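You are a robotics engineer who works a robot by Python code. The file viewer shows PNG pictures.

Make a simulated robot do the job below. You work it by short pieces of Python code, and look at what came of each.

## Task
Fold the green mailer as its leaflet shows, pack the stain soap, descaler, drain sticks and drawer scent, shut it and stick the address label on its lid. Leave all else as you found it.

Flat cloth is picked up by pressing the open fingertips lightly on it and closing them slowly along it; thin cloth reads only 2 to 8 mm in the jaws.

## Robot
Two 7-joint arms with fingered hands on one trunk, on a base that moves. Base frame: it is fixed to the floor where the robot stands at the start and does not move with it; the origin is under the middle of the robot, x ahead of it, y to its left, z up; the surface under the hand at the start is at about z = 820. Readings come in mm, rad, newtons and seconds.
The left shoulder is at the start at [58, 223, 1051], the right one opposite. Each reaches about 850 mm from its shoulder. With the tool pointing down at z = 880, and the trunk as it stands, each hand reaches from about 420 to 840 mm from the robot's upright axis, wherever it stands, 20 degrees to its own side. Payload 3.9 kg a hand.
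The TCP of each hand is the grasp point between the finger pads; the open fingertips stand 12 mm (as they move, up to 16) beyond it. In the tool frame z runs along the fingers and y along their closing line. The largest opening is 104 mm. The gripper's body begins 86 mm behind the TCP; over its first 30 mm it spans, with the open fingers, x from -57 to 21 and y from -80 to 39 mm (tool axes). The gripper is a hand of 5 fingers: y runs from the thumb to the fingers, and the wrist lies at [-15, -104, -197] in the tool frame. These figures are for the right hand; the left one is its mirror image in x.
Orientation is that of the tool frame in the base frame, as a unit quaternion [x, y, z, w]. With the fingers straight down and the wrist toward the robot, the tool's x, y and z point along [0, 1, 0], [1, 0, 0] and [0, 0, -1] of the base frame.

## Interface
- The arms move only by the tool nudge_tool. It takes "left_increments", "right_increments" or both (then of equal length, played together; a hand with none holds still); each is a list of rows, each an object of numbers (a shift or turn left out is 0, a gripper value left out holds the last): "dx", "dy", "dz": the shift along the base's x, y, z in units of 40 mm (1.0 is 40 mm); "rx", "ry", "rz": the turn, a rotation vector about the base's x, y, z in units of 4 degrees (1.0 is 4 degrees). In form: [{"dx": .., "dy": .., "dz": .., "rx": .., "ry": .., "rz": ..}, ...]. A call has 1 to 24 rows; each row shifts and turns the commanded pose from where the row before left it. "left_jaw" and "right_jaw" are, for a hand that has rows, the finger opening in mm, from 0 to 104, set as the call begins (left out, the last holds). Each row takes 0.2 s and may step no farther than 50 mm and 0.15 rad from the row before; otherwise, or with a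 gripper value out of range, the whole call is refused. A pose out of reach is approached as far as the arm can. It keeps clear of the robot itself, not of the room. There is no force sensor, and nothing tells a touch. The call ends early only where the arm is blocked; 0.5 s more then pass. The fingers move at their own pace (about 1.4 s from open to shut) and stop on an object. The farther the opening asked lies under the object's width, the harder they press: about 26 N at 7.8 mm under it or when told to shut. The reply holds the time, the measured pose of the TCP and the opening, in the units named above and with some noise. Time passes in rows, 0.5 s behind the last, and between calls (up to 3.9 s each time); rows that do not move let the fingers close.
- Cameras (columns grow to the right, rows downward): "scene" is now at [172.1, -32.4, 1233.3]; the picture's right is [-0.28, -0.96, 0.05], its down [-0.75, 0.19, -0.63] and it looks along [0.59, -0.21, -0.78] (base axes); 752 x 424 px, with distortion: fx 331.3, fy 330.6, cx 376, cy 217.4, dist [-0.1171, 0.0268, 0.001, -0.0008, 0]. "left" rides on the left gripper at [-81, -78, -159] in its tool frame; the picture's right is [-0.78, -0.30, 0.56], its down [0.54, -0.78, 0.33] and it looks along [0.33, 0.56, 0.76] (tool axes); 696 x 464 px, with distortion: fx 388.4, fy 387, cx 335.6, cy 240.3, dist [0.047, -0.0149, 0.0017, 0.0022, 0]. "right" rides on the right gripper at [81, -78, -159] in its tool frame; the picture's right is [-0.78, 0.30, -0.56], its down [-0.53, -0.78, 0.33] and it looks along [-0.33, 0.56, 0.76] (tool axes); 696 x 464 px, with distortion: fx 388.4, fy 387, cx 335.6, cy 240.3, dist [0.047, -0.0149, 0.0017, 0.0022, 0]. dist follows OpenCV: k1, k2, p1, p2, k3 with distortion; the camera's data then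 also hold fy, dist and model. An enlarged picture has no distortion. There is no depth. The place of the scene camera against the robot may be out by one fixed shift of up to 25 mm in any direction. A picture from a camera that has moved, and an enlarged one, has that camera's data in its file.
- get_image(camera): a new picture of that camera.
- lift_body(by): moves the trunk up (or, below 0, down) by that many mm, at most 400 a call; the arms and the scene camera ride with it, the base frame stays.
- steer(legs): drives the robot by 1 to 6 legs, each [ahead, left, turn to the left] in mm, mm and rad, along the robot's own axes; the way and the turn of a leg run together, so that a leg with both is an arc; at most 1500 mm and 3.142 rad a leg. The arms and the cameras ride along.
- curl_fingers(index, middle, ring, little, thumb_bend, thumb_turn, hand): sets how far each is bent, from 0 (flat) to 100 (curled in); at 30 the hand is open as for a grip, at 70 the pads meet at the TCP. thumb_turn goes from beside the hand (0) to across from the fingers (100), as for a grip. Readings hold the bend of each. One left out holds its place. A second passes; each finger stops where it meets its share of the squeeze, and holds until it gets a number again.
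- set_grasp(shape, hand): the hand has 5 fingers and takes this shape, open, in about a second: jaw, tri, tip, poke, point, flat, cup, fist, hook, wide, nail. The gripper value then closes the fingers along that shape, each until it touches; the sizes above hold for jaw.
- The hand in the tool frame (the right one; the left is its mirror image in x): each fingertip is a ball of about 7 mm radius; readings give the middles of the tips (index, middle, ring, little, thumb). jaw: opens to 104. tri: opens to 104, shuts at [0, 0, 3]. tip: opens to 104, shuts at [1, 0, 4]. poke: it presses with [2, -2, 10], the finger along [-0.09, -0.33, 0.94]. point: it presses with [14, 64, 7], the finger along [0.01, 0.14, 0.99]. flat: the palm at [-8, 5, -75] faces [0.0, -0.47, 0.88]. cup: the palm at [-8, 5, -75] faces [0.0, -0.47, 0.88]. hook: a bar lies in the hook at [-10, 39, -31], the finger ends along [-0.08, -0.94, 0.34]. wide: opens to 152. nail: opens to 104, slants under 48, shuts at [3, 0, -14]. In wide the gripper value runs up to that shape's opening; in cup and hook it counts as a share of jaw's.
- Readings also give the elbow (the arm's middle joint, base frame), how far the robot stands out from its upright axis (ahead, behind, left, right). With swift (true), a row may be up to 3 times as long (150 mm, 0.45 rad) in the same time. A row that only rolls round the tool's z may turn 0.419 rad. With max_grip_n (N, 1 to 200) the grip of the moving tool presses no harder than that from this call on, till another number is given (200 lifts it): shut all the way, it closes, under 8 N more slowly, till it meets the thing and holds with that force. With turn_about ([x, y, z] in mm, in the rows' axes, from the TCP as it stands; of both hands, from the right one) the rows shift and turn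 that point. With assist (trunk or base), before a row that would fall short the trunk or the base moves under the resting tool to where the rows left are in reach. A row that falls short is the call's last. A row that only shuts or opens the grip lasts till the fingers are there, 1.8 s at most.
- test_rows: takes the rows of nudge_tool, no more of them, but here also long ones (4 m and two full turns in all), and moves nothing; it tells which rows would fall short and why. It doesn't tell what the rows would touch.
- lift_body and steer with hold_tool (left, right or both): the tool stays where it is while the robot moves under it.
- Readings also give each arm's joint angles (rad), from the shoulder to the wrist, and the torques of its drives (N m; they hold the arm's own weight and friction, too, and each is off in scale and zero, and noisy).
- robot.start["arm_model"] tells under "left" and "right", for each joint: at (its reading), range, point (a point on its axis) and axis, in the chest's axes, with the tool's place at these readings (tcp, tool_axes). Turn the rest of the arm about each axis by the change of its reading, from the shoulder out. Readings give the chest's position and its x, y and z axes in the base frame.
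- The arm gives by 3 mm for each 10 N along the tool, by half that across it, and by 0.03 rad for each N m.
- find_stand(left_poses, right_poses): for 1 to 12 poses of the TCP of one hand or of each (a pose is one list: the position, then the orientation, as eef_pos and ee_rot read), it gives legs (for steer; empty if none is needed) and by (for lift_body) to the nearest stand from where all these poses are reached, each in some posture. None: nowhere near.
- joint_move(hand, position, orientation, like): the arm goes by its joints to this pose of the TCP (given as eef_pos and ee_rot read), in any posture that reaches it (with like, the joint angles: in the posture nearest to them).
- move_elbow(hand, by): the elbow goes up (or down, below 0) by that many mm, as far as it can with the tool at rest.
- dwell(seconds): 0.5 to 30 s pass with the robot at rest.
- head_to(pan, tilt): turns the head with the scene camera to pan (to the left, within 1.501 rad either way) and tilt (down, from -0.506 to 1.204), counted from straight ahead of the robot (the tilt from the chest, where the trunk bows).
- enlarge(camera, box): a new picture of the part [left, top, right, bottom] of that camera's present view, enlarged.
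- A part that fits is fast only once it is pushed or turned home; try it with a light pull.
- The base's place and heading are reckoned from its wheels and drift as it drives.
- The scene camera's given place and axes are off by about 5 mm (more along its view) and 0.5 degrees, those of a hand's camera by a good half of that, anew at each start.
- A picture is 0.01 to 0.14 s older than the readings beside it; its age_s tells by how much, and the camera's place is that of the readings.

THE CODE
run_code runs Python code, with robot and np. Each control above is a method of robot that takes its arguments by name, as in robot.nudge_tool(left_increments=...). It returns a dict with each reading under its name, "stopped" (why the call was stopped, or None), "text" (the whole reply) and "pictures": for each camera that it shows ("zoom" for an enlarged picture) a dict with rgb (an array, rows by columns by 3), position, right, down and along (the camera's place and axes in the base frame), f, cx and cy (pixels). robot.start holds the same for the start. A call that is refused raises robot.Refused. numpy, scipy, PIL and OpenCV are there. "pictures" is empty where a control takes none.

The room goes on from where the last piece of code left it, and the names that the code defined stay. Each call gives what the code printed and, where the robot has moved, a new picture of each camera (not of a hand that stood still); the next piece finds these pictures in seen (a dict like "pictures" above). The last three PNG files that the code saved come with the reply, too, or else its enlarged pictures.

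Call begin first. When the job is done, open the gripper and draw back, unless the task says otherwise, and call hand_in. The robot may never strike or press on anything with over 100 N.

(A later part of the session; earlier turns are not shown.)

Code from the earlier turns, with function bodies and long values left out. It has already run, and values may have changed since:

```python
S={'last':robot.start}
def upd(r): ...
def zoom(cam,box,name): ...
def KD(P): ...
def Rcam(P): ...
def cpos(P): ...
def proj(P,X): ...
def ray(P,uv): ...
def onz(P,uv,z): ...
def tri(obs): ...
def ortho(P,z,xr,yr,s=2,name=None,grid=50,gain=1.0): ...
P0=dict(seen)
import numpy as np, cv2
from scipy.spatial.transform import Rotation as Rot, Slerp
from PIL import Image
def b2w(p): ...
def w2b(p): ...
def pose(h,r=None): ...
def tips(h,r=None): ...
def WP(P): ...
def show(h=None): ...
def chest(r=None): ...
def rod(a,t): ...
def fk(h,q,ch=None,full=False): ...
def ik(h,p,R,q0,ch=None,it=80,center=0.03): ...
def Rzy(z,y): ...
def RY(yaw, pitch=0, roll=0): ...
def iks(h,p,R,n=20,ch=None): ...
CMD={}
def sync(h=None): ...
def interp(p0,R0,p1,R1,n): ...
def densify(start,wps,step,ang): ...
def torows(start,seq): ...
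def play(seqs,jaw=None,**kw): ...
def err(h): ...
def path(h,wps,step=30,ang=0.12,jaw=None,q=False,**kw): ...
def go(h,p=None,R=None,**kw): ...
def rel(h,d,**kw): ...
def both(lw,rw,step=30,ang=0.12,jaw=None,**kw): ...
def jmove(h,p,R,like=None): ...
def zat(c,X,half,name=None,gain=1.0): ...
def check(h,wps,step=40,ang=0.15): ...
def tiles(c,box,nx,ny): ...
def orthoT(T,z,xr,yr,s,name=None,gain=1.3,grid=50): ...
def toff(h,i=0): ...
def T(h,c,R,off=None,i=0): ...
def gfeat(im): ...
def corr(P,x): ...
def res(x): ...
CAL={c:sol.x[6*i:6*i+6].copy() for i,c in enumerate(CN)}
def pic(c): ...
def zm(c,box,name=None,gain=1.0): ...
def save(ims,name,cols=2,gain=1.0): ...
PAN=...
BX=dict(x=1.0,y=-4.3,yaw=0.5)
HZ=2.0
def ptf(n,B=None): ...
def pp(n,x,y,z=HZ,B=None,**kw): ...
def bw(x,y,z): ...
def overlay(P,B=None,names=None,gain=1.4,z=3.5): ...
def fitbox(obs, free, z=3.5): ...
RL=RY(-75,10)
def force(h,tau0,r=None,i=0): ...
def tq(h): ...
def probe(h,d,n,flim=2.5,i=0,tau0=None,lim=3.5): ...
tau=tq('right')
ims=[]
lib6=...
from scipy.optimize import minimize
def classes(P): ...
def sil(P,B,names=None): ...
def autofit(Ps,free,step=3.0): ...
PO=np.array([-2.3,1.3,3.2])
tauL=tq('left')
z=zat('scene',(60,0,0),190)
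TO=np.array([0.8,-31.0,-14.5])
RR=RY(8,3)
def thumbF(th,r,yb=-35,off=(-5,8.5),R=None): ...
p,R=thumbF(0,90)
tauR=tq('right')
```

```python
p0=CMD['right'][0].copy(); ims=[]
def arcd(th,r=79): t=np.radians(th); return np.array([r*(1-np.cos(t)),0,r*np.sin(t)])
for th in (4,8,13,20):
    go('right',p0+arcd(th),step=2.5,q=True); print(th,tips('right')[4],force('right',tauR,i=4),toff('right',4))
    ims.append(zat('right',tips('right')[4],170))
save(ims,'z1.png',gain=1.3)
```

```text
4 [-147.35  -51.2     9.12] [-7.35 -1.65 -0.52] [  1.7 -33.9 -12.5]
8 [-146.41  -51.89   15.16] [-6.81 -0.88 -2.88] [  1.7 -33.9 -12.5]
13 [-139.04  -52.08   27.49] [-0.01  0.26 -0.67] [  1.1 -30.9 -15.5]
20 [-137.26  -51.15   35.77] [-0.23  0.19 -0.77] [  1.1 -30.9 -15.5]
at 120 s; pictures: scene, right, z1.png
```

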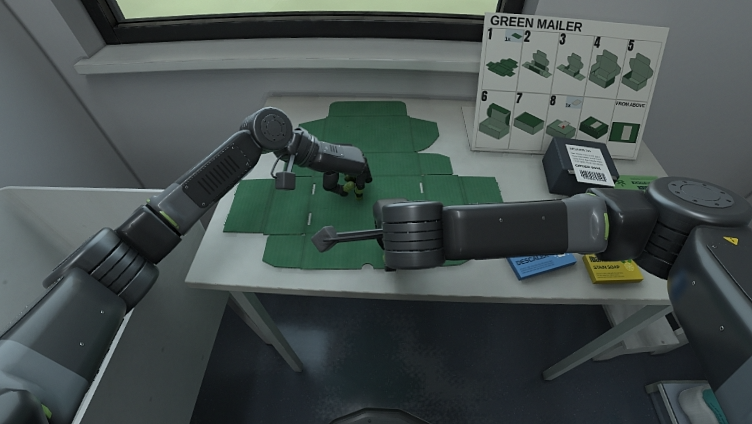

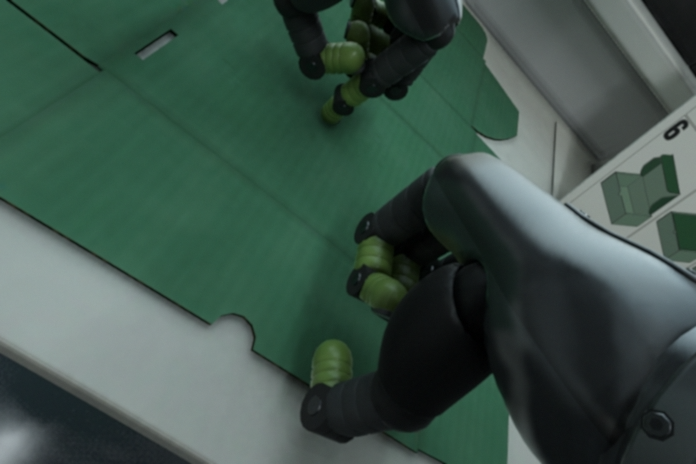

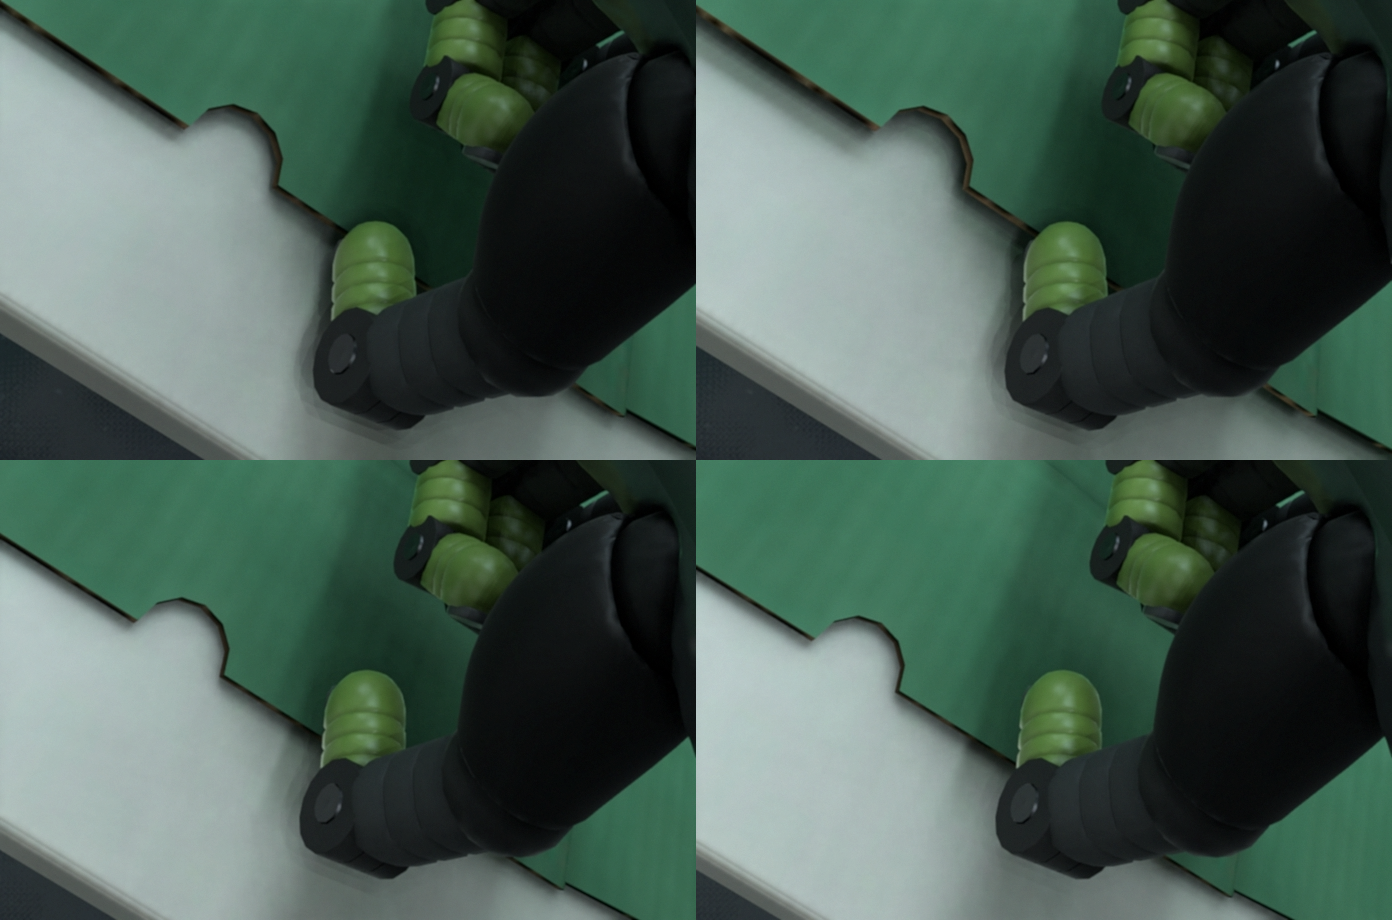

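```python
z=zat('scene',(60,0,0),190); autofit([z],['x','y','yaw'])
p,R=thumbF(0,90); path('right',[(p+[0,0,25],R)]); path('right',[(p+[0,0,3],R),(p+[0,0,-2],R)],step=4)
rel('right',(4,0,0),q=True); tauR=tq('right')
probe('right',(3,0,0),7,i=4,flim=7,lim=9,tau0=tauR)
NO=TO+np.array([0,6,8.])
c0=CMD['right'][0]+RR.apply(NO); ims=[]
def scoop(th):
    d=arcd(th); ph=np.degrees(np.arcsin(np.clip((d[2]-2.5)/34,0,0.5)))
    return T('right',c0+d,RY(8,3+ph),NO)
print(check('right',[scoop(t) for t in (4,8,12,16)]))
for ths in ((2,4,6),(7.5,9),(10.5,12),(14,16)):
    path('right',[scoop(t) for t in ths],step=3,ang=0.04,q=True); print(ths,tips('right')[4],force('right',tauR,i=4),toff('right',4))
    ims.append(zat('right',tips('right')[4],170))
save(ims,'z1.png',gain=1.3)
```

```text
fit {'x': 10.7, 'y': -7.3, 'yaw': 4.1} 2204
right at [-126.1, -49.6, 21.0] err ([0.2, 1.2, -1.1], 0.2) w 24.3 elb [-217.0, -382.0, 239.0]
right at [-127.3, -50.0, -4.9] err ([-1.0, 0.9, -0.0], 0.2) w 24.1 elb [-222.0, -384.0, 225.0]
0 tip [-151.9  -54.9    8.6] lag 0.0 F [ 0.  -0.7 -1.1] ft [1.1, -30.9, -15.5]
1 tip [-147.7  -53.8    9.7] lag -1.2 F [-0.1 -0.5 -1.1] ft [1.1, -30.9, -15.5]
2 tip [-147.8  -54.7    7.8] lag 1.9 F [-3.4 -1.2 -0.4] ft [0.9, -32.2, -14.2]
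3 tip [-146.8  -54.3    7.4] lag 3.9 F [-6.  -1.6  1.3] ft [1.5, -33.4, -14.0]
4 tip [-145.6  -54.     8.8] lag 5.8 F [-9.7 -1.9  3.3] ft [1.5, -33.4, -14.0]
 ok margin 0.39 lowest elbow 112 q [ 0.82  0.41 -1.48  2.1  -0.4  -1.51  1.41]
True
(2, 4, 6) [-144.5   -55.11   11.89] [-5.12 -1.23 -3.72] [  0.8 -33.6 -14. ]
(7.5, 9) [-145.85  -54.24   16.4 ] [-5.5  -1.71 -2.96] [  1.3 -33.3 -14.4]
(10.5, 12) [-145.05  -54.99   17.66] [-1.29 -0.34 -6.11] [  1.3 -33.3 -14.4]
(14, 16) [-143.64  -54.49   21.02] [-0.56  0.48 -8.6 ] [  1.3 -33.3 -14.4]
at 132 s; pictures: scene, right, z1.png
```

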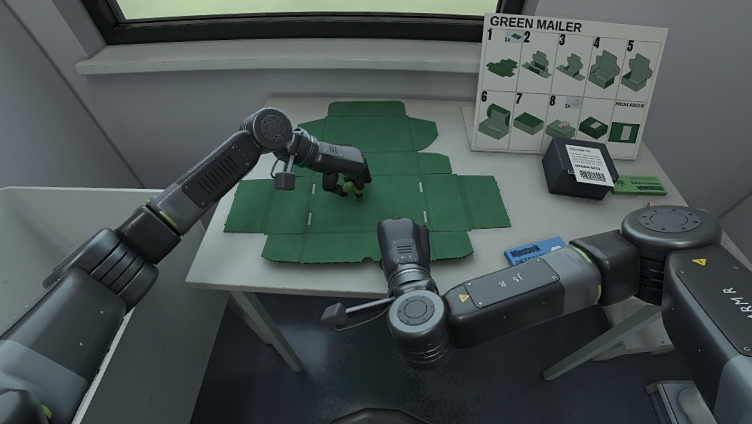

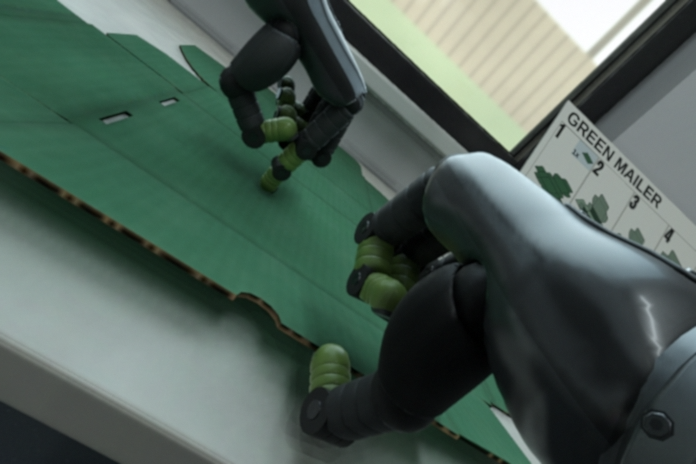

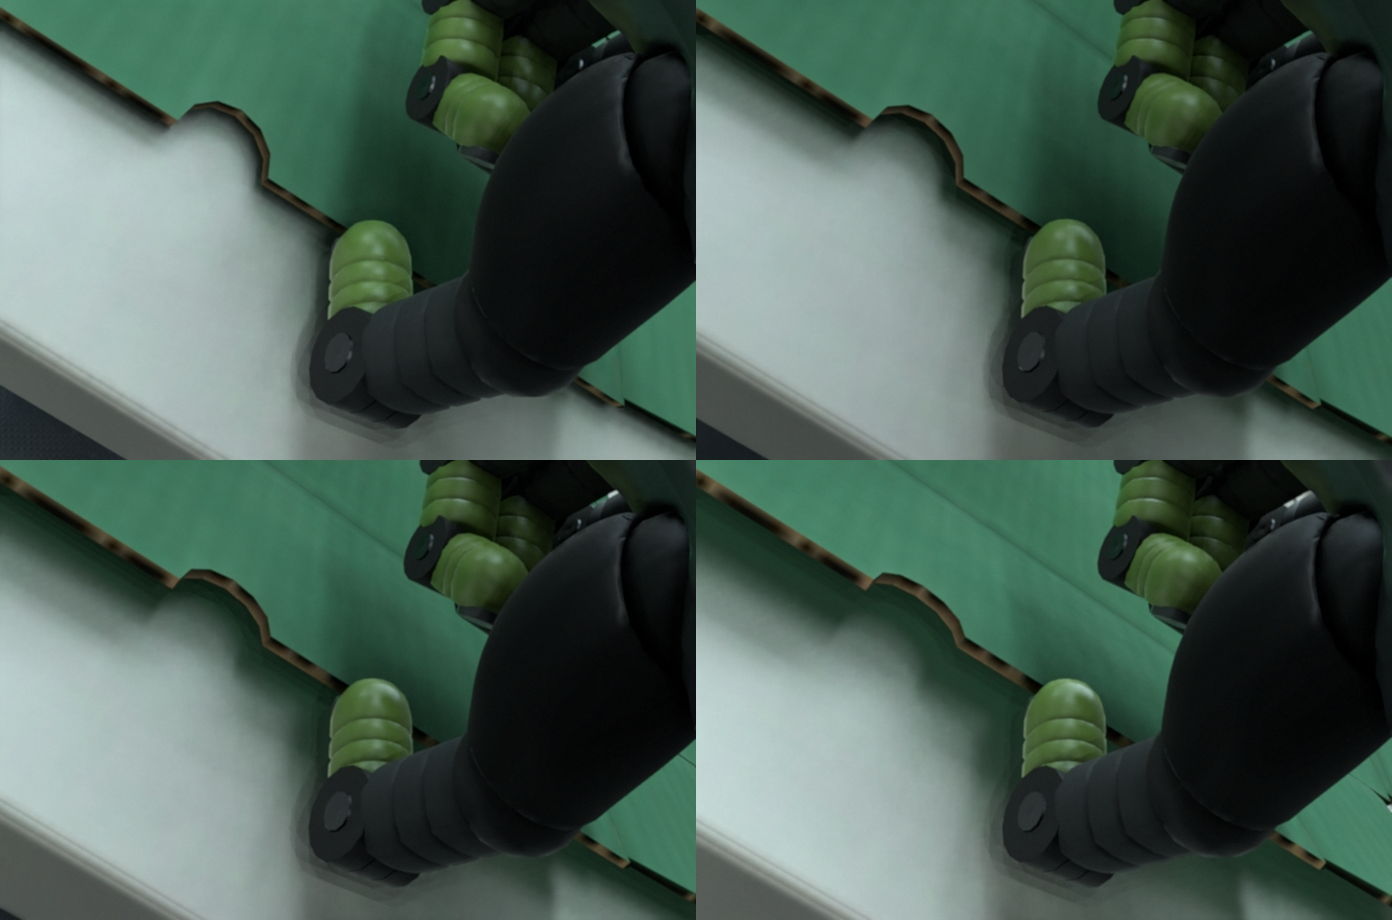

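```python
z=zat('scene',(-40,0,0),170); pr=pic('right'); BX['F']=12; autofit([z,pr],['x','y','yaw','F'])
def toF(c):
    R,t=ptf('base'); l=R.T@(c-t); dx=-(l[0]+76.5); dz=l[2]-HZ; return np.hypot(dx,dz),np.degrees(np.arctan2(dz,dx)),l[1]
print('meas',toF(tips('right')[4]),'cmd',toF(CMD['right'][0]+CMD['right'][1].apply(TO)))
def polF(r,a,yb): t=np.radians(a); return bw(-76.5-r*np.cos(t),yb,HZ+r*np.sin(t))
r0,a0,yb=toF(CMD['right'][0]+CMD['right'][1].apply(TO)); Rc=CMD['right'][1]
ims=[overlay(z)]
for aa in ((a0+5,a0+10),(a0+15,a0+20),(a0+25,a0+30)):
    path('right',[T('right',polF(r0-0.5,a,yb),Rc,TO) for a in aa],step=4,q=True); print(aa,toF(tips('right')[4]),toff('right',4))
    ims.append(zat('right',tips('right')[4],200)['rgb']*1.3)
save(ims,'z1.png')
```

```text
fit {'x': 14.0, 'y': -7.1, 'yaw': 4.6, 'F': -1.3} 5892
meas (np.float64(86.5512352675779), np.float64(12.691544347471993), np.float64(-34.59755786470873)) cmd (np.float64(82.9972510717904), np.float64(16.477946773181483), np.float64(-35.382634376862384))
(np.float64(21.477946773181483), np.float64(26.477946773181483)) (np.float64(85.78745266422408), np.float64(22.382633417402477), np.float64(-35.007251715529264)) [  1.3 -33.3 -14.4]
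(np.float64(31.477946773181483), np.float64(36.477946773181486)) (np.float64(86.25200853886663), np.float64(32.19391193023946), np.float64(-36.41451598808848)) [ -0.1 -32.8 -14.5]
(np.float64(41.477946773181486), np.float64(46.477946773181486)) (np.float64(83.13495460696066), np.float64(44.69271532478945), np.float64(-36.15914004281137)) [  0.1 -31.  -14.1]
at 136 s; pictures: scene, right, z1.png
```

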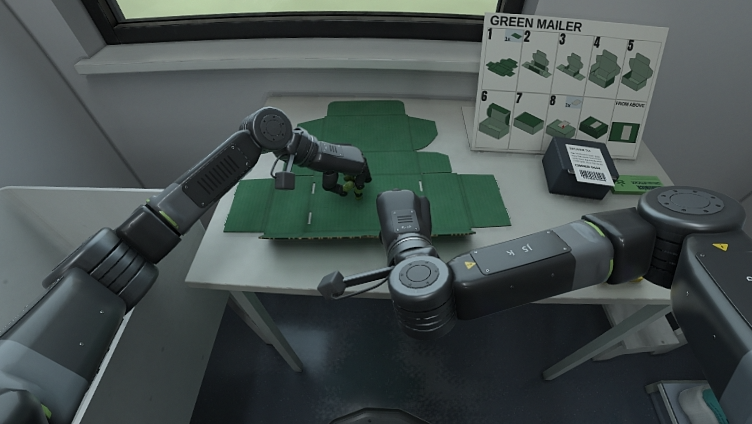

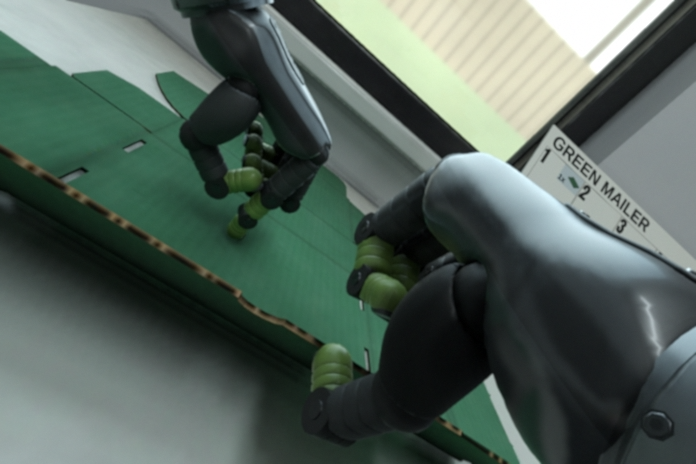

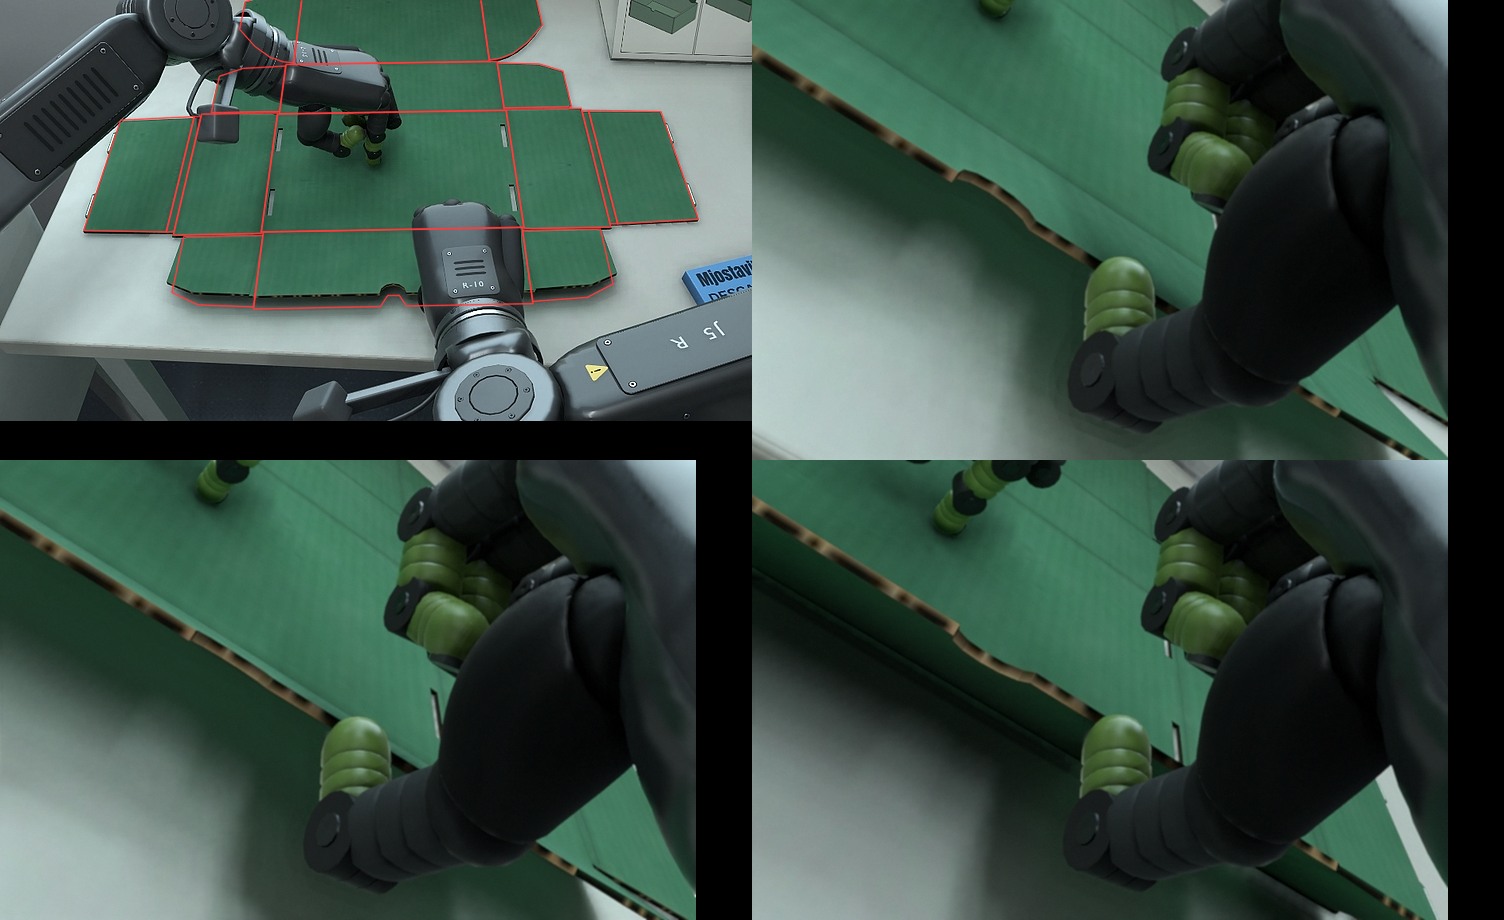

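```python
wp=[T('right',polF(r,a,y),Rc,TO) for r,a,y in ((78,52,-40),(73,58,-50),(70,65,-62),(69,73,-75),(69,82,-85),(69,90,-85),(69,97,-85))]
if check('right',wp): path('right',wp,step=8)
z1=zat('scene',(-40,0,30),150); print(toF(tips('right')[4]))
path('right',[T('right',polF(69,a,-85),Rc,TO) for a in (85,70,55,45)],step=12)
upd(robot.dwell(seconds=2))
z2=zat('scene',(-40,0,30),150)
save([overlay(z1,dict(BX,F=105),['base','F','Fel','Fer']),overlay(z2,dict(BX,F=75),['base','F','Fel','Fer'])],'z1.png')
```

```text
ok margin 0.38 lowest elbow 148 q [ 0.94  0.51 -1.28  2.   -0.16 -1.29  1.29]
right at [-14.6, -92.6, 72.8] err ([-1.2, 0.7, -2.4], 0.5) w 25.2 elb [-230.0, -430.0, 258.0]
(np.float64(65.5178119952268), np.float64(95.45066816306), np.float64(-83.5566504804077))
right at [-71.2, -96.9, 54.2] err ([-0.8, 1.0, -1.3], 0.2) w 24.3 elb [-240.0, -430.0, 236.0]
at 143 s; pictures: scene, right, z1.png
```

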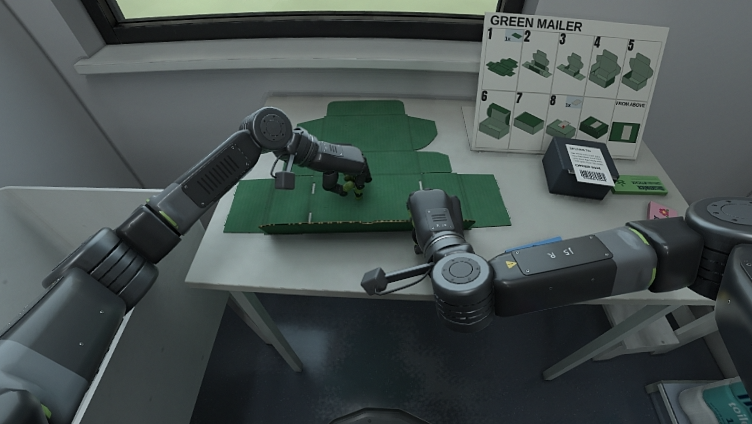

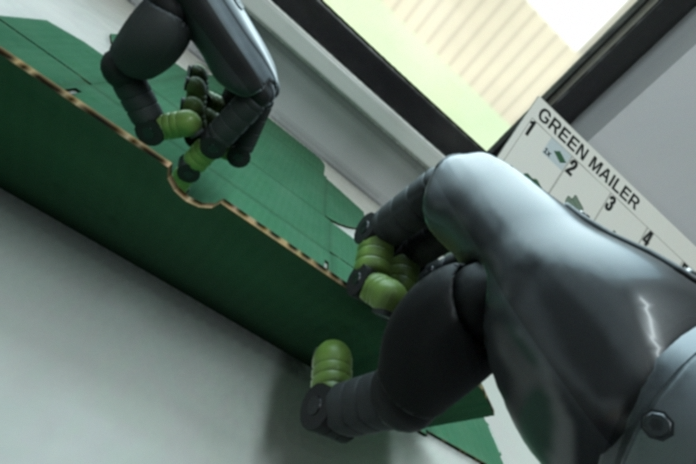

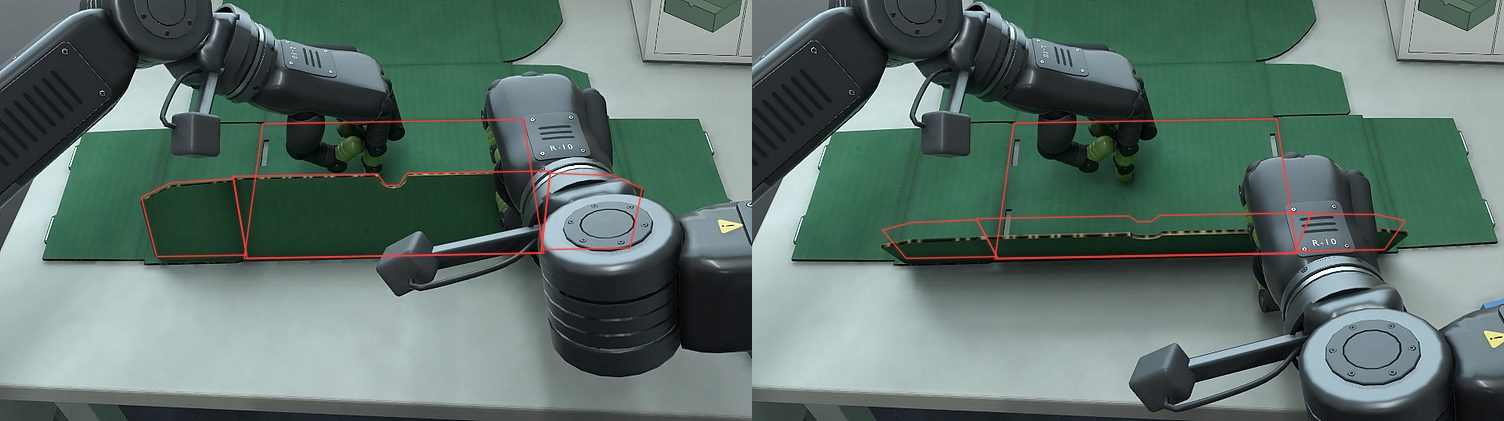

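```python
fitbox([(z2,'F',(-155.5,118.7),(975-752,237)),(z2,'F',(-155.5,11),(1129-752,233))],['F'])
def hold(h,c,R,ov=10,lift=15):
    c=np.array(c,float); PO_=np.array([-2.3 if h=='left' else 2.3,0,3.0])
    path(h,[T(h,c+[0,0,7+lift],R,PO_)],q=True); t0=tq(h); path(h,[T(h,c+[0,0,7-ov],R,PO_)],step=6,q=True)
    print(h,'holds at',tips(h)[0].round(1),'F',force(h,t0).round(1))
rel('left',(0,0,28),q=True)
hold('left',bw(58,55,3.5),RL)
def foldF(amax,yb=-80):
    A_=list(np.arange(55,amax,10))+[amax]
    wp=[T('right',polF(69,a,yb),RY(12,np.interp(a,[55,110],[25,0])),TO) for a in A_]
    if not check('right',wp): return
    path('right',wp,step=10); upd(robot.dwell(seconds=1))
    z1=zat('scene',(-20,0,30),150); print(toF(tips('right')[4]))
    path('right',wp[::-1],step=14)
    upd(robot.dwell(seconds=2))
    return z1,zat('scene',(-20,0,30),150)
z1,z2=foldF(124)
save([overlay(z1,dict(BX,F=132),['base','F','Fel','Fer']),overlay(z2,dict(BX,F=88),['base','F','Fel','Fer'])],'z1.png')
```

```text
{'F': 65.2} res [-0.2 -0.6 -0.6  0.6]
left holds at [66.7 48.9  9.6] F [-0.9  0.1 12. ]
 ok margin 0.35 lowest elbow 216 q [ 1.3   0.4  -1.4   1.59  0.73 -1.25  1.03]
right at [11.7, -83.4, 44.5] err ([-1.4, 0.8, -0.2], 0.1) w 25.0 elb [-209.0, -393.0, 298.0]
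(np.float64(67.43591493363544), np.float64(122.36607111268734), np.float64(-79.31493975880184))
right at [-61.3, -89.4, 57.6] err ([0.3, 0.4, -0.9], 0.4) w 24.1 elb [-234.0, -436.0, 259.0]
at 155 s; pictures: scene, right, left, z1.png
```

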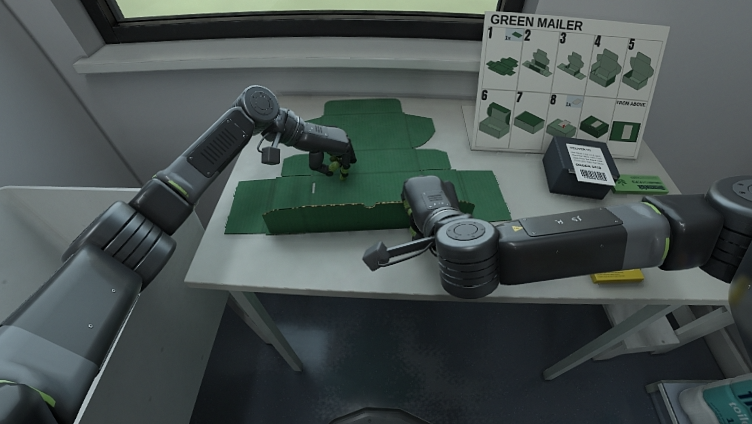

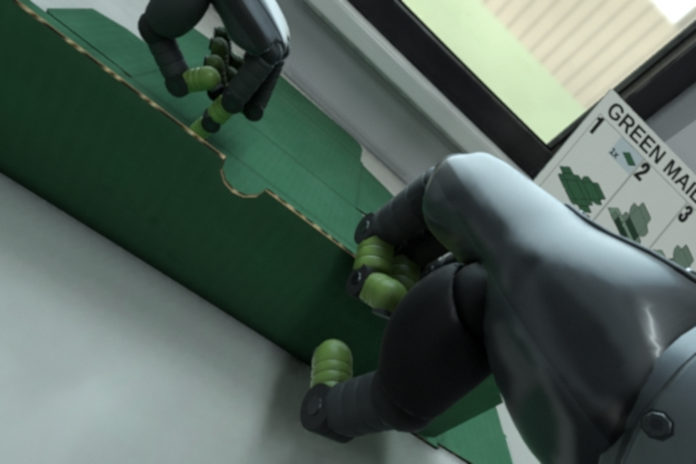

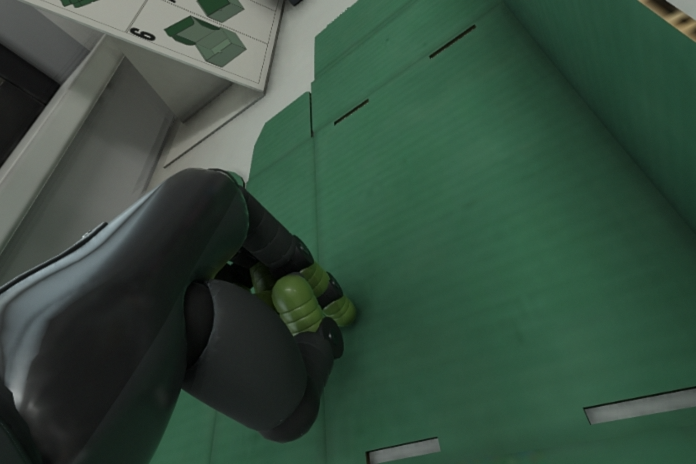

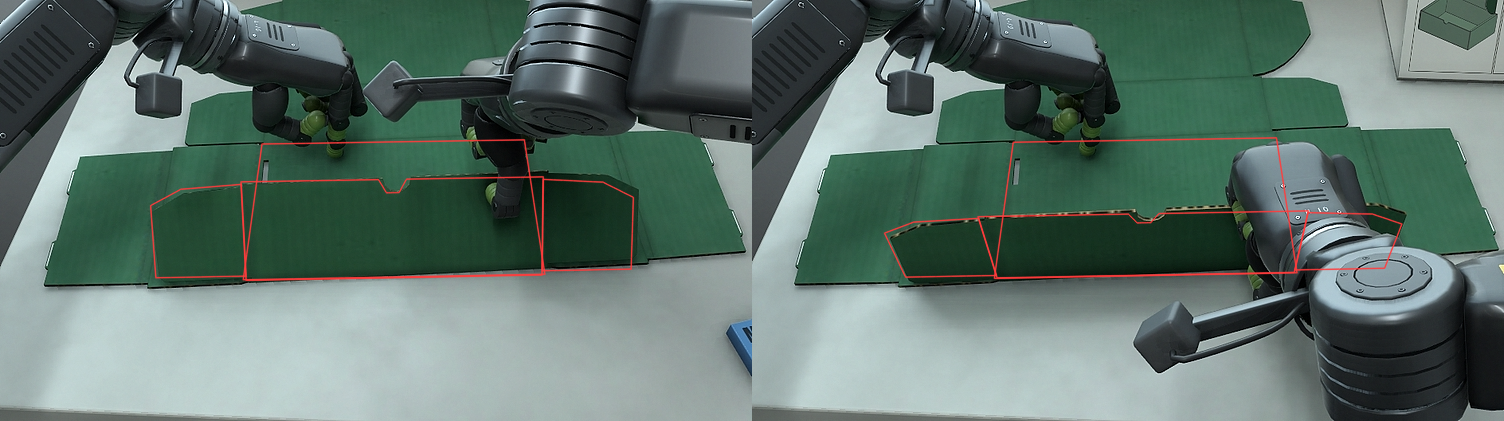

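```python
lib7=r'''
def hsph(h,ft=None,shape=None):
    ft=np.array(ft if ft is not None else S['last'][h+'_fingertips'],float).copy(); sg=1 if h=='right' else -1; ft[:,0]*=sg
    L=[('wrist',(-15,-104,-197),48),('wrist',(-15,-80,-165),36),('wrist',(-15,-58,-135),32),('cam',(85,-85,-168),27),('cam',(45,-80,-162),10)]
    for x in (8,-15,-40):
        for y,z in ((-32,-110),(-4,-94),(24,-78)): L.append(('palm',(x,y,z),16))
    for i,(kx,ky,kz,l1,l2) in enumerate(((8,26,-73,45,44),(-11,28,-74,49,47),(-28,24,-76,45,45),(-43,16,-80,36,38))):
        k=np.array([kx,ky,kz],float); t=ft[i]; d=np.linalg.norm(t-k); u=(t-k)/d; n=np.array([0,u[2],-u[1]]); n/=np.linalg.norm(n)
        l2e=l2-0.12*max(0,l1+l2-d); a=np.clip((l1*l1-l2e*l2e+d*d)/(2*d),-l1,l1); pj=k+u*a+n*np.sqrt(max(0,l1*l1-a*a))
        w=t-pj; n2=np.array([0,w[2],-w[1]]); n2/=np.linalg.norm(n2); dj=(pj+t)/2+n2*min(10,0.25*max(0,l1+l2-d))
        for nm,c,r in (('',(k+pj)/2,9),('',pj,9),('',dj,8),('tip',t,7)): L.append(('f%d'%i+nm,c,r))
    b=np.array([5,-38,-92.]); t=ft[4]; d=np.linalg.norm(t-b); u=(t-b)/d; n=np.array([0,-u[2],u[1]]); n/=np.linalg.norm(n); l1,l2=74,29
    a=np.clip((l1*l1-l2*l2+d*d)/(2*d),-l1,l1); ip=b+u*a+n*np.sqrt(max(0,l1*l1-a*a))
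    for nm,c,r in (('',b+(ip-b)*0.15,16),('',b+(ip-b)*0.45,14),('',b+(ip-b)*0.72,10),('ip',ip,10),('',(ip+t)/2,8),('tip',t,8)): L.append(('th'+nm,c,r))
    C=np.array([l[1] for l in L],float); C[:,0]*=sg
    return [l[0] for l in L],C,np.array([l[2] for l in L],float)
def pdist(n,X,B=None):
    R,t=ptf(n,B); l=(X-t)@R; poly=np.array(PAN[n][3],np.float32)
    d2=np.array([max(0,-cv2.pointPolygonTest(poly,(float(a),float(b)),True)) for a,b in l[:,:2]])
    return np.hypot(d2,l[:,2]-HZ)-1.5
def clr(h,pr,B=None,ft=None,thr=6,skip=(),other=None):
    p,R=pr; N,C,r=hsph(h,ft); X=p+R.apply(C); out=[]
    for n in PAN:
        if n in skip: continue
        d=pdist(n,X,B)-r
        best={}
        for i in np.where(d<thr)[0]: best[N[i]]=min(best.get(N[i],99),d[i])
        if best: out.append(n+':'+','.join('%s%+.0f'%kv for kv in sorted(best.items(),key=lambda kv:kv[1])[:3]))
    d=X[:,2]-r; i=d.argmin()
    if d[i]<thr: out.append('table:%s%+.0f'%(N[i],d[i]))
    if other is not None:
        oh='left' if h=='right' else 'right'; N2,C2,r2=hsph(oh,other[2] if len(other)>2 else None); X2=other[0]+other[1].apply(C2)
        D=np.linalg.norm(X[:,None]-X2[None],axis=2)-r[:,None]-r2[None]; i,j=np.unravel_index(D.argmin(),D.shape)
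        if D[i,j]<30: out.append('hands:%s/%s%+.0f'%(N[i],N2[j],D[i,j]))
    return ' '.join(out)
def drawhand(im,P,h,pr=None,ft=None):
    p,R=pr or pose(h); N,C,r=hsph(h,ft); X=p+R.apply(C); uv=proj(P,X); dep=(X-cpos(P))@Rcam(P)[2]
    for (u,v),rr,d in zip(uv,r,dep):
        if u>-5000: cv2.circle(im,(int(u),int(v)),int(rr*P['f']/d),(255,255,0),1,cv2.LINE_AA)
    return im
FT={'point':[[12.8,60.4,2.3],[-9.6,-7.1,-56.3],[-24.9,-11,-57.5],[-38.7,-10.5,-61.2],[19.2,33.1,-27]],
 'poke':[[2,1,3.5],[-9.1,-2.7,-45.2],[-24.9,-6.2,-48.2],[-37.4,-9.8,-54.5],[12,1.2,-36.9]],
 'scoop':[[4.9,-11.9,-49.2],[-9.3,-11.9,-48.4],[-24.3,-14.9,-53.7],[-33.1,-13.1,-59.3],[0.8,-31,-14.5]],
 'jaw':[[6,59,3],[-11,59,4],[-28,60,0],[-43,57,-19],[0,-60,2]],'shut':[[6,7,4],[-11,7,4],[-27,8,0],[-42,10,-12],[0,-8,3]]}
def ftof(h,s):
    a=np.array(FT[s],float)
    if h=='left': a[:,0]*=-1
    return a
def scoopshape(h):
    upd(robot.set_grasp(shape='nail',hand=h)); path(h,[(None,None)]*7,jaw=46,q=True)
    upd(robot.curl_fingers(index=95,middle=95,ring=95,little=95,hand=h)); upd(robot.dwell(seconds=1.5)); print(S['last'][h+'_fingertips'])
'''
open('lib7.py','w').write(lib7); exec(lib7)
rel('right',(-25,0,10),q=True); rel('right',(0,0,90),q=True); rel('left',(0,0,130),q=True)
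both([([0,250,200],RY(-70,10))],[([-60,-270,200],RY(80,10))])
upd(robot.set_grasp(shape='point',hand='right')); scoopshape('left')
z=zat('scene',(60,0,0),190); BX['F']=88; autofit([z],['x','y','yaw'])
zl=zat('scene',pose('left')[0]+[0,50,80],170); zr=zat('scene',pose('right')[0]+[0,-50,80],170)
save([overlay(z),drawhand(overlay(zl,names=['base']),zl,'left'),drawhand(overlay(zr,names=['base']),zr,'right')],'z1.png')
```

```text
left at [-0.1, 250.9, 201.1] err ([-0.1, 0.9, 1.1], 0.1) elb [-314.0, 414.0, 260.0]
right at [-60.1, -270.6, 199.8] err ([-0.1, -0.6, -0.2], 0.1) elb [-334.0, -557.0, 367.0]
[[-5.5, -12.4, -48.8], [9.7, -11.4, -48.5], [24.8, -14.5, -53.9], [35.1, -13.3, -60.9], [-0.9, -31.0, -14.3]]
fit {'x': 17.0, 'y': -8.2, 'yaw': 6.8} 1183
at 169 s; pictures: scene, right, left, z1.png
```

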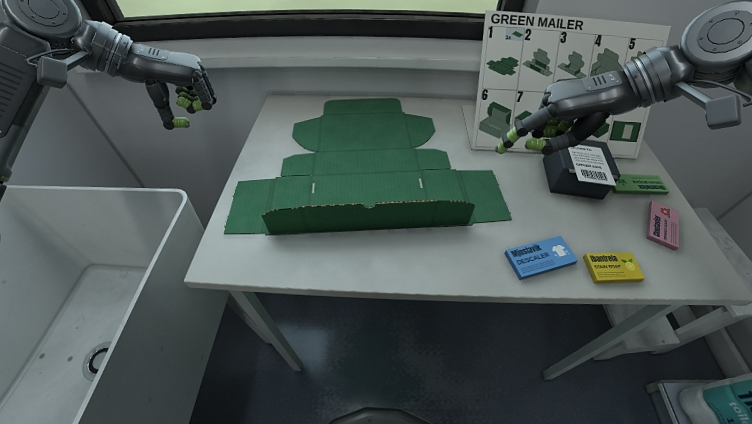

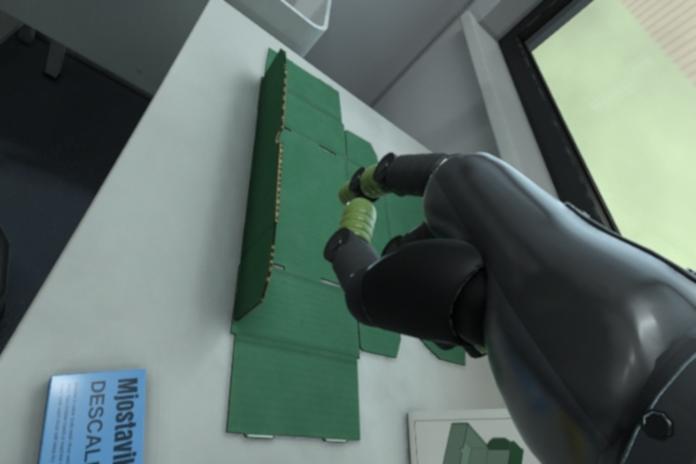

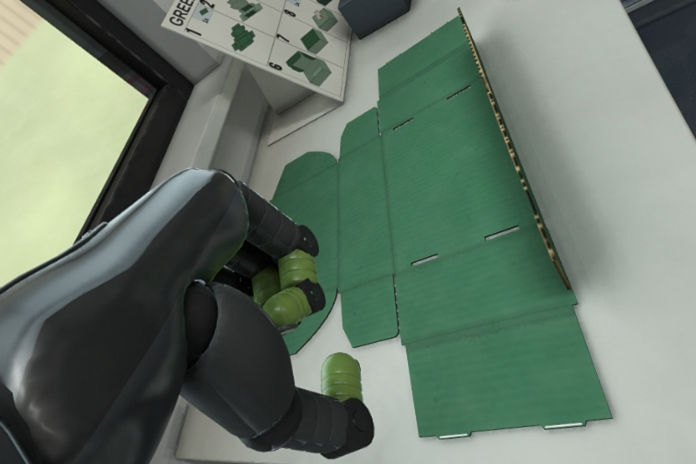

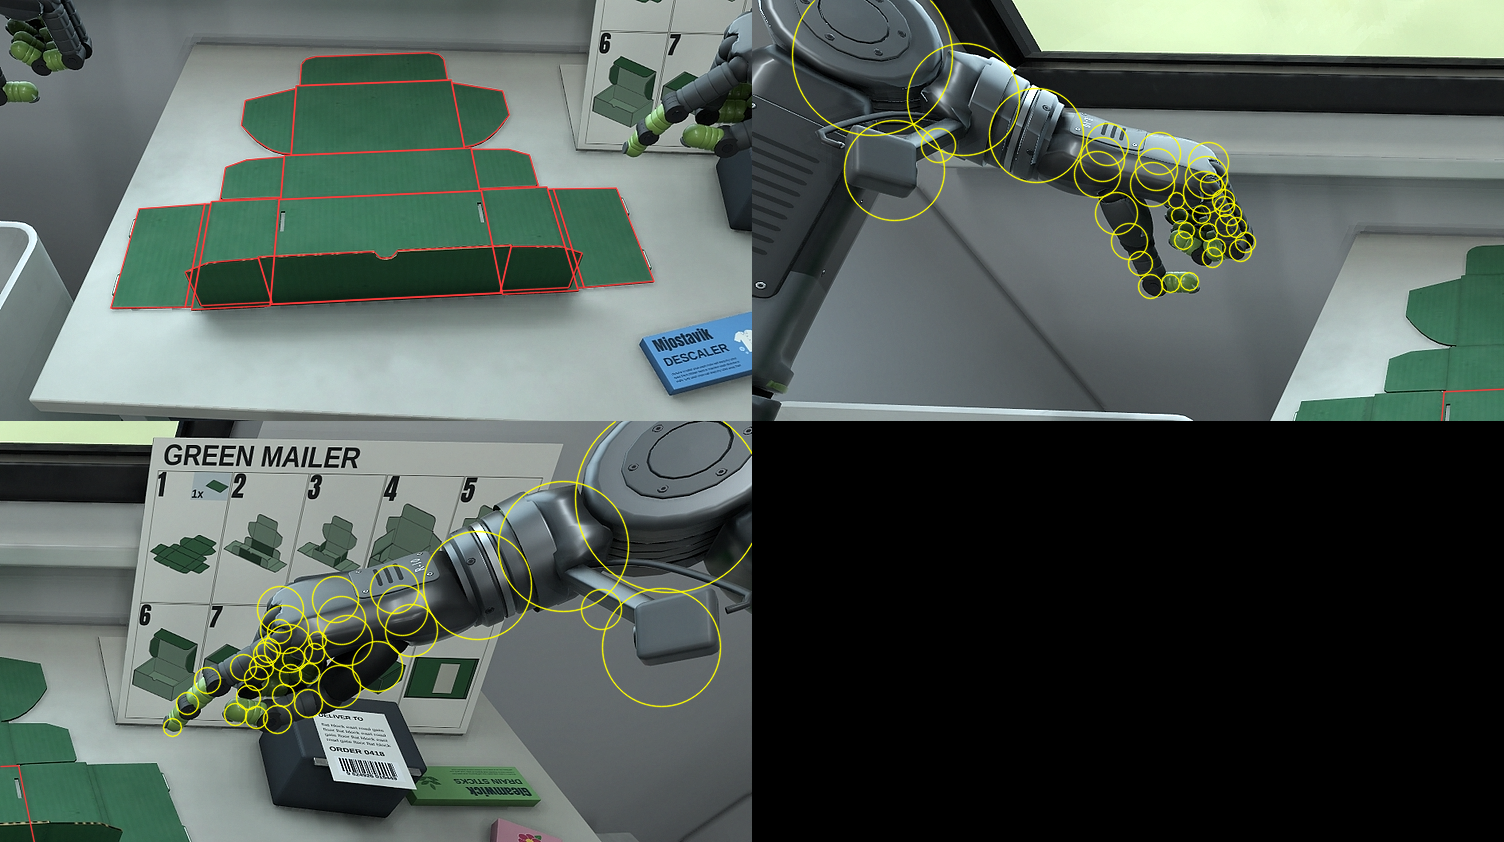

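```python
ps=pic('scene'); print('sink corner',tri([(corr(WP(P0['scene']),CAL['scene']),(199,113)),(corr(WP(P0['left']),CAL['left']),(309,237)),(ps,(186,190))]))
def RB(yaw,pitch=0,roll=0): return RY(yaw+BX['yaw'],pitch,roll)
def rotB(th): return Rot.from_rotvec(ptf('base')[0]@np.array([0,-1,0])*np.radians(th))
def chk(h,seq,dx=0,dy=0,dz=0,q0=None):
    c,C=chest(); ch=(c+[dx,dy,dz],C); q=np.array(q0 if q0 is not None else [1.0,0.7,-0.9,1.5,1.3,-1.0,-0.3]); out=[]
    for k,(p,R) in enumerate(seq):
        q,e,mg,pts=ik(h,p,R,q,ch,it=80 if k==0 else 40); out.append(('%.2f/%d'%(mg,pts[3][2])) if e<3 else 'X%d'%e)
    return ' '.join(out)
TOL=np.array([-0.9,-31,-14.3]); POR=np.array([2.3,0,3.0])
for dx in (60,100,140):
    print('dx',dx)
    for cx_,cy_,yaw in ((182,150,-50),(232,179,-65),(232,179,-80)):
        seq=[T('left',bw(cx_,cy_+8,9),RB(yaw,3),TOL),T('left',bw(cx_,cy_,30),RB(yaw,33),TOL)]
        for th in (0,30,60,90):
            c=pp('B',cx_,cy_-18,25,B=dict(BX,B=th)); seq.append(T('left',c,rotB(th*0.8)*RB(yaw,20),TOL))
        print(' p1',cx_,yaw,chk('left',seq,dx))
    for yaw,pit in ((-90,20),(-100,20),(-90,40)):
        seq=[T('left',pp('B',140,90,-7,B=dict(BX,B=th)),RB(yaw,pit),ftof('left','point')[0]) for th in (40,70,100,135)]
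        print(' p2',yaw,pit,chk('left',seq,dx))
    print(' hold',chk('right',[T('right',bw(175,60,8),RB(30,15),POR),T('right',bw(0,-40,8),RB(80,15),POR),T('right',bw(-35,-190,8),RB(90,30),POR)],dx))
```

```text
sink corner (array([-22.73, 350.31,  51.55]), [4.2, 1.8, 2.7])
dx 60
 p1 182 -50 0.63/202 0.80/128 0.77/155 0.92/117 0.75/102 0.67/121
 p1 232 -65 X55 X36 X35 X65 X165 X232
 p1 232 -80 X74 X76 X70 0.75/191 0.95/122 0.54/65
 p2 -90 20 X6 X23 X55 X85
 p2 -100 20 X38 X10 X21 X51
 p2 -90 40 X38 X11 X26 X53
 hold 0.28/210 0.78/157 0.50/130
dx 100
 p1 182 -50 0.90/184 0.92/116 0.90/141 0.87/120 0.60/98 0.54/87
 p1 232 -65 X11 0.34/193 0.38/203 0.86/127 0.70/84 0.42/28
 p1 232 -80 X30 X35 X27 X72 X179 X266
 p2 -90 20 0.51/177 0.55/170 0.59/161 0.65/147
 p2 -100 20 0.06/244 0.37/197 0.45/184 0.51/166
 p2 -90 40 0.16/187 0.40/134 0.46/112 0.51/92
 hold 0.39/187 0.88/161 0.56/120
dx 140
 p1 182 -50 1.00/178 1.04/119 1.02/140 0.70/129 0.46/97 0.42/72
 p1 232 -65 0.70/196 0.80/139 0.81/155 0.97/120 0.54/92 0.29/30
 p1 232 -80 0.42/219 0.22/211 0.46/197 0.82/141 0.61/109 0.27/72
 p2 -90 20 0.58/156 0.60/156 0.64/153 0.69/143
 p2 -100 20 0.42/183 0.46/179 0.51/172 0.57/158
 p2 -90 40 0.42/121 0.47/108 0.51/95 0.55/80
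 hold 0.46/168 0.76/168 0.63/118
at 169 s; pictures: none, as the robot has not moved
```

```python
print('leg feet',onz(ps,(298,372),-820),onz(ps,(548,378),-820),'robot',b2w([*S['last']['robot x, y, heading'][:2],820]))
upd(robot.move_elbow(hand='left',by=40))
r=upd(robot.steer(legs=[[115,0,0]])); sync(); print(r['robot x, y, heading'],r['stands out'])
upd(robot.head_to(pan=0.1,tilt=0.95)); show()
z=zat('scene',(60,0,0),220); autofit([z],['x','y','yaw']); save([overlay(z)],'z1.png')
```

```text
leg feet [-155.28  265.33 -820.  ] [-135.69 -700.15 -820.  ] robot [-543.19  -62.43    0.  ]
[101.1, 169.3, -0.382] [603.0, 384.0, 560.0, 563.0]
left [116.0, 252.2, 199.6] z [0.06, -0.16, -0.98] y [0.34, -0.92, 0.17] w 24.7 fingers q [1.43, 1.0, -1.09, 1.27, 2.05, -1.36, -0.98] elb [-209.0, 431.0, 305.0]
right [56.4, -268.3, 198.8] z [0.03, 0.17, -0.99] y [0.17, 0.97, 0.17] w 96.0 point q [1.82, 1.03, -1.7, 1.62, 2.32, -1.07, -0.98] elb [-216.0, -555.0, 368.0]
fit {'x': 17.7, 'y': -8.1, 'yaw': 6.7} 1541
at 173 s; pictures: scene, right, left, z1.png
```

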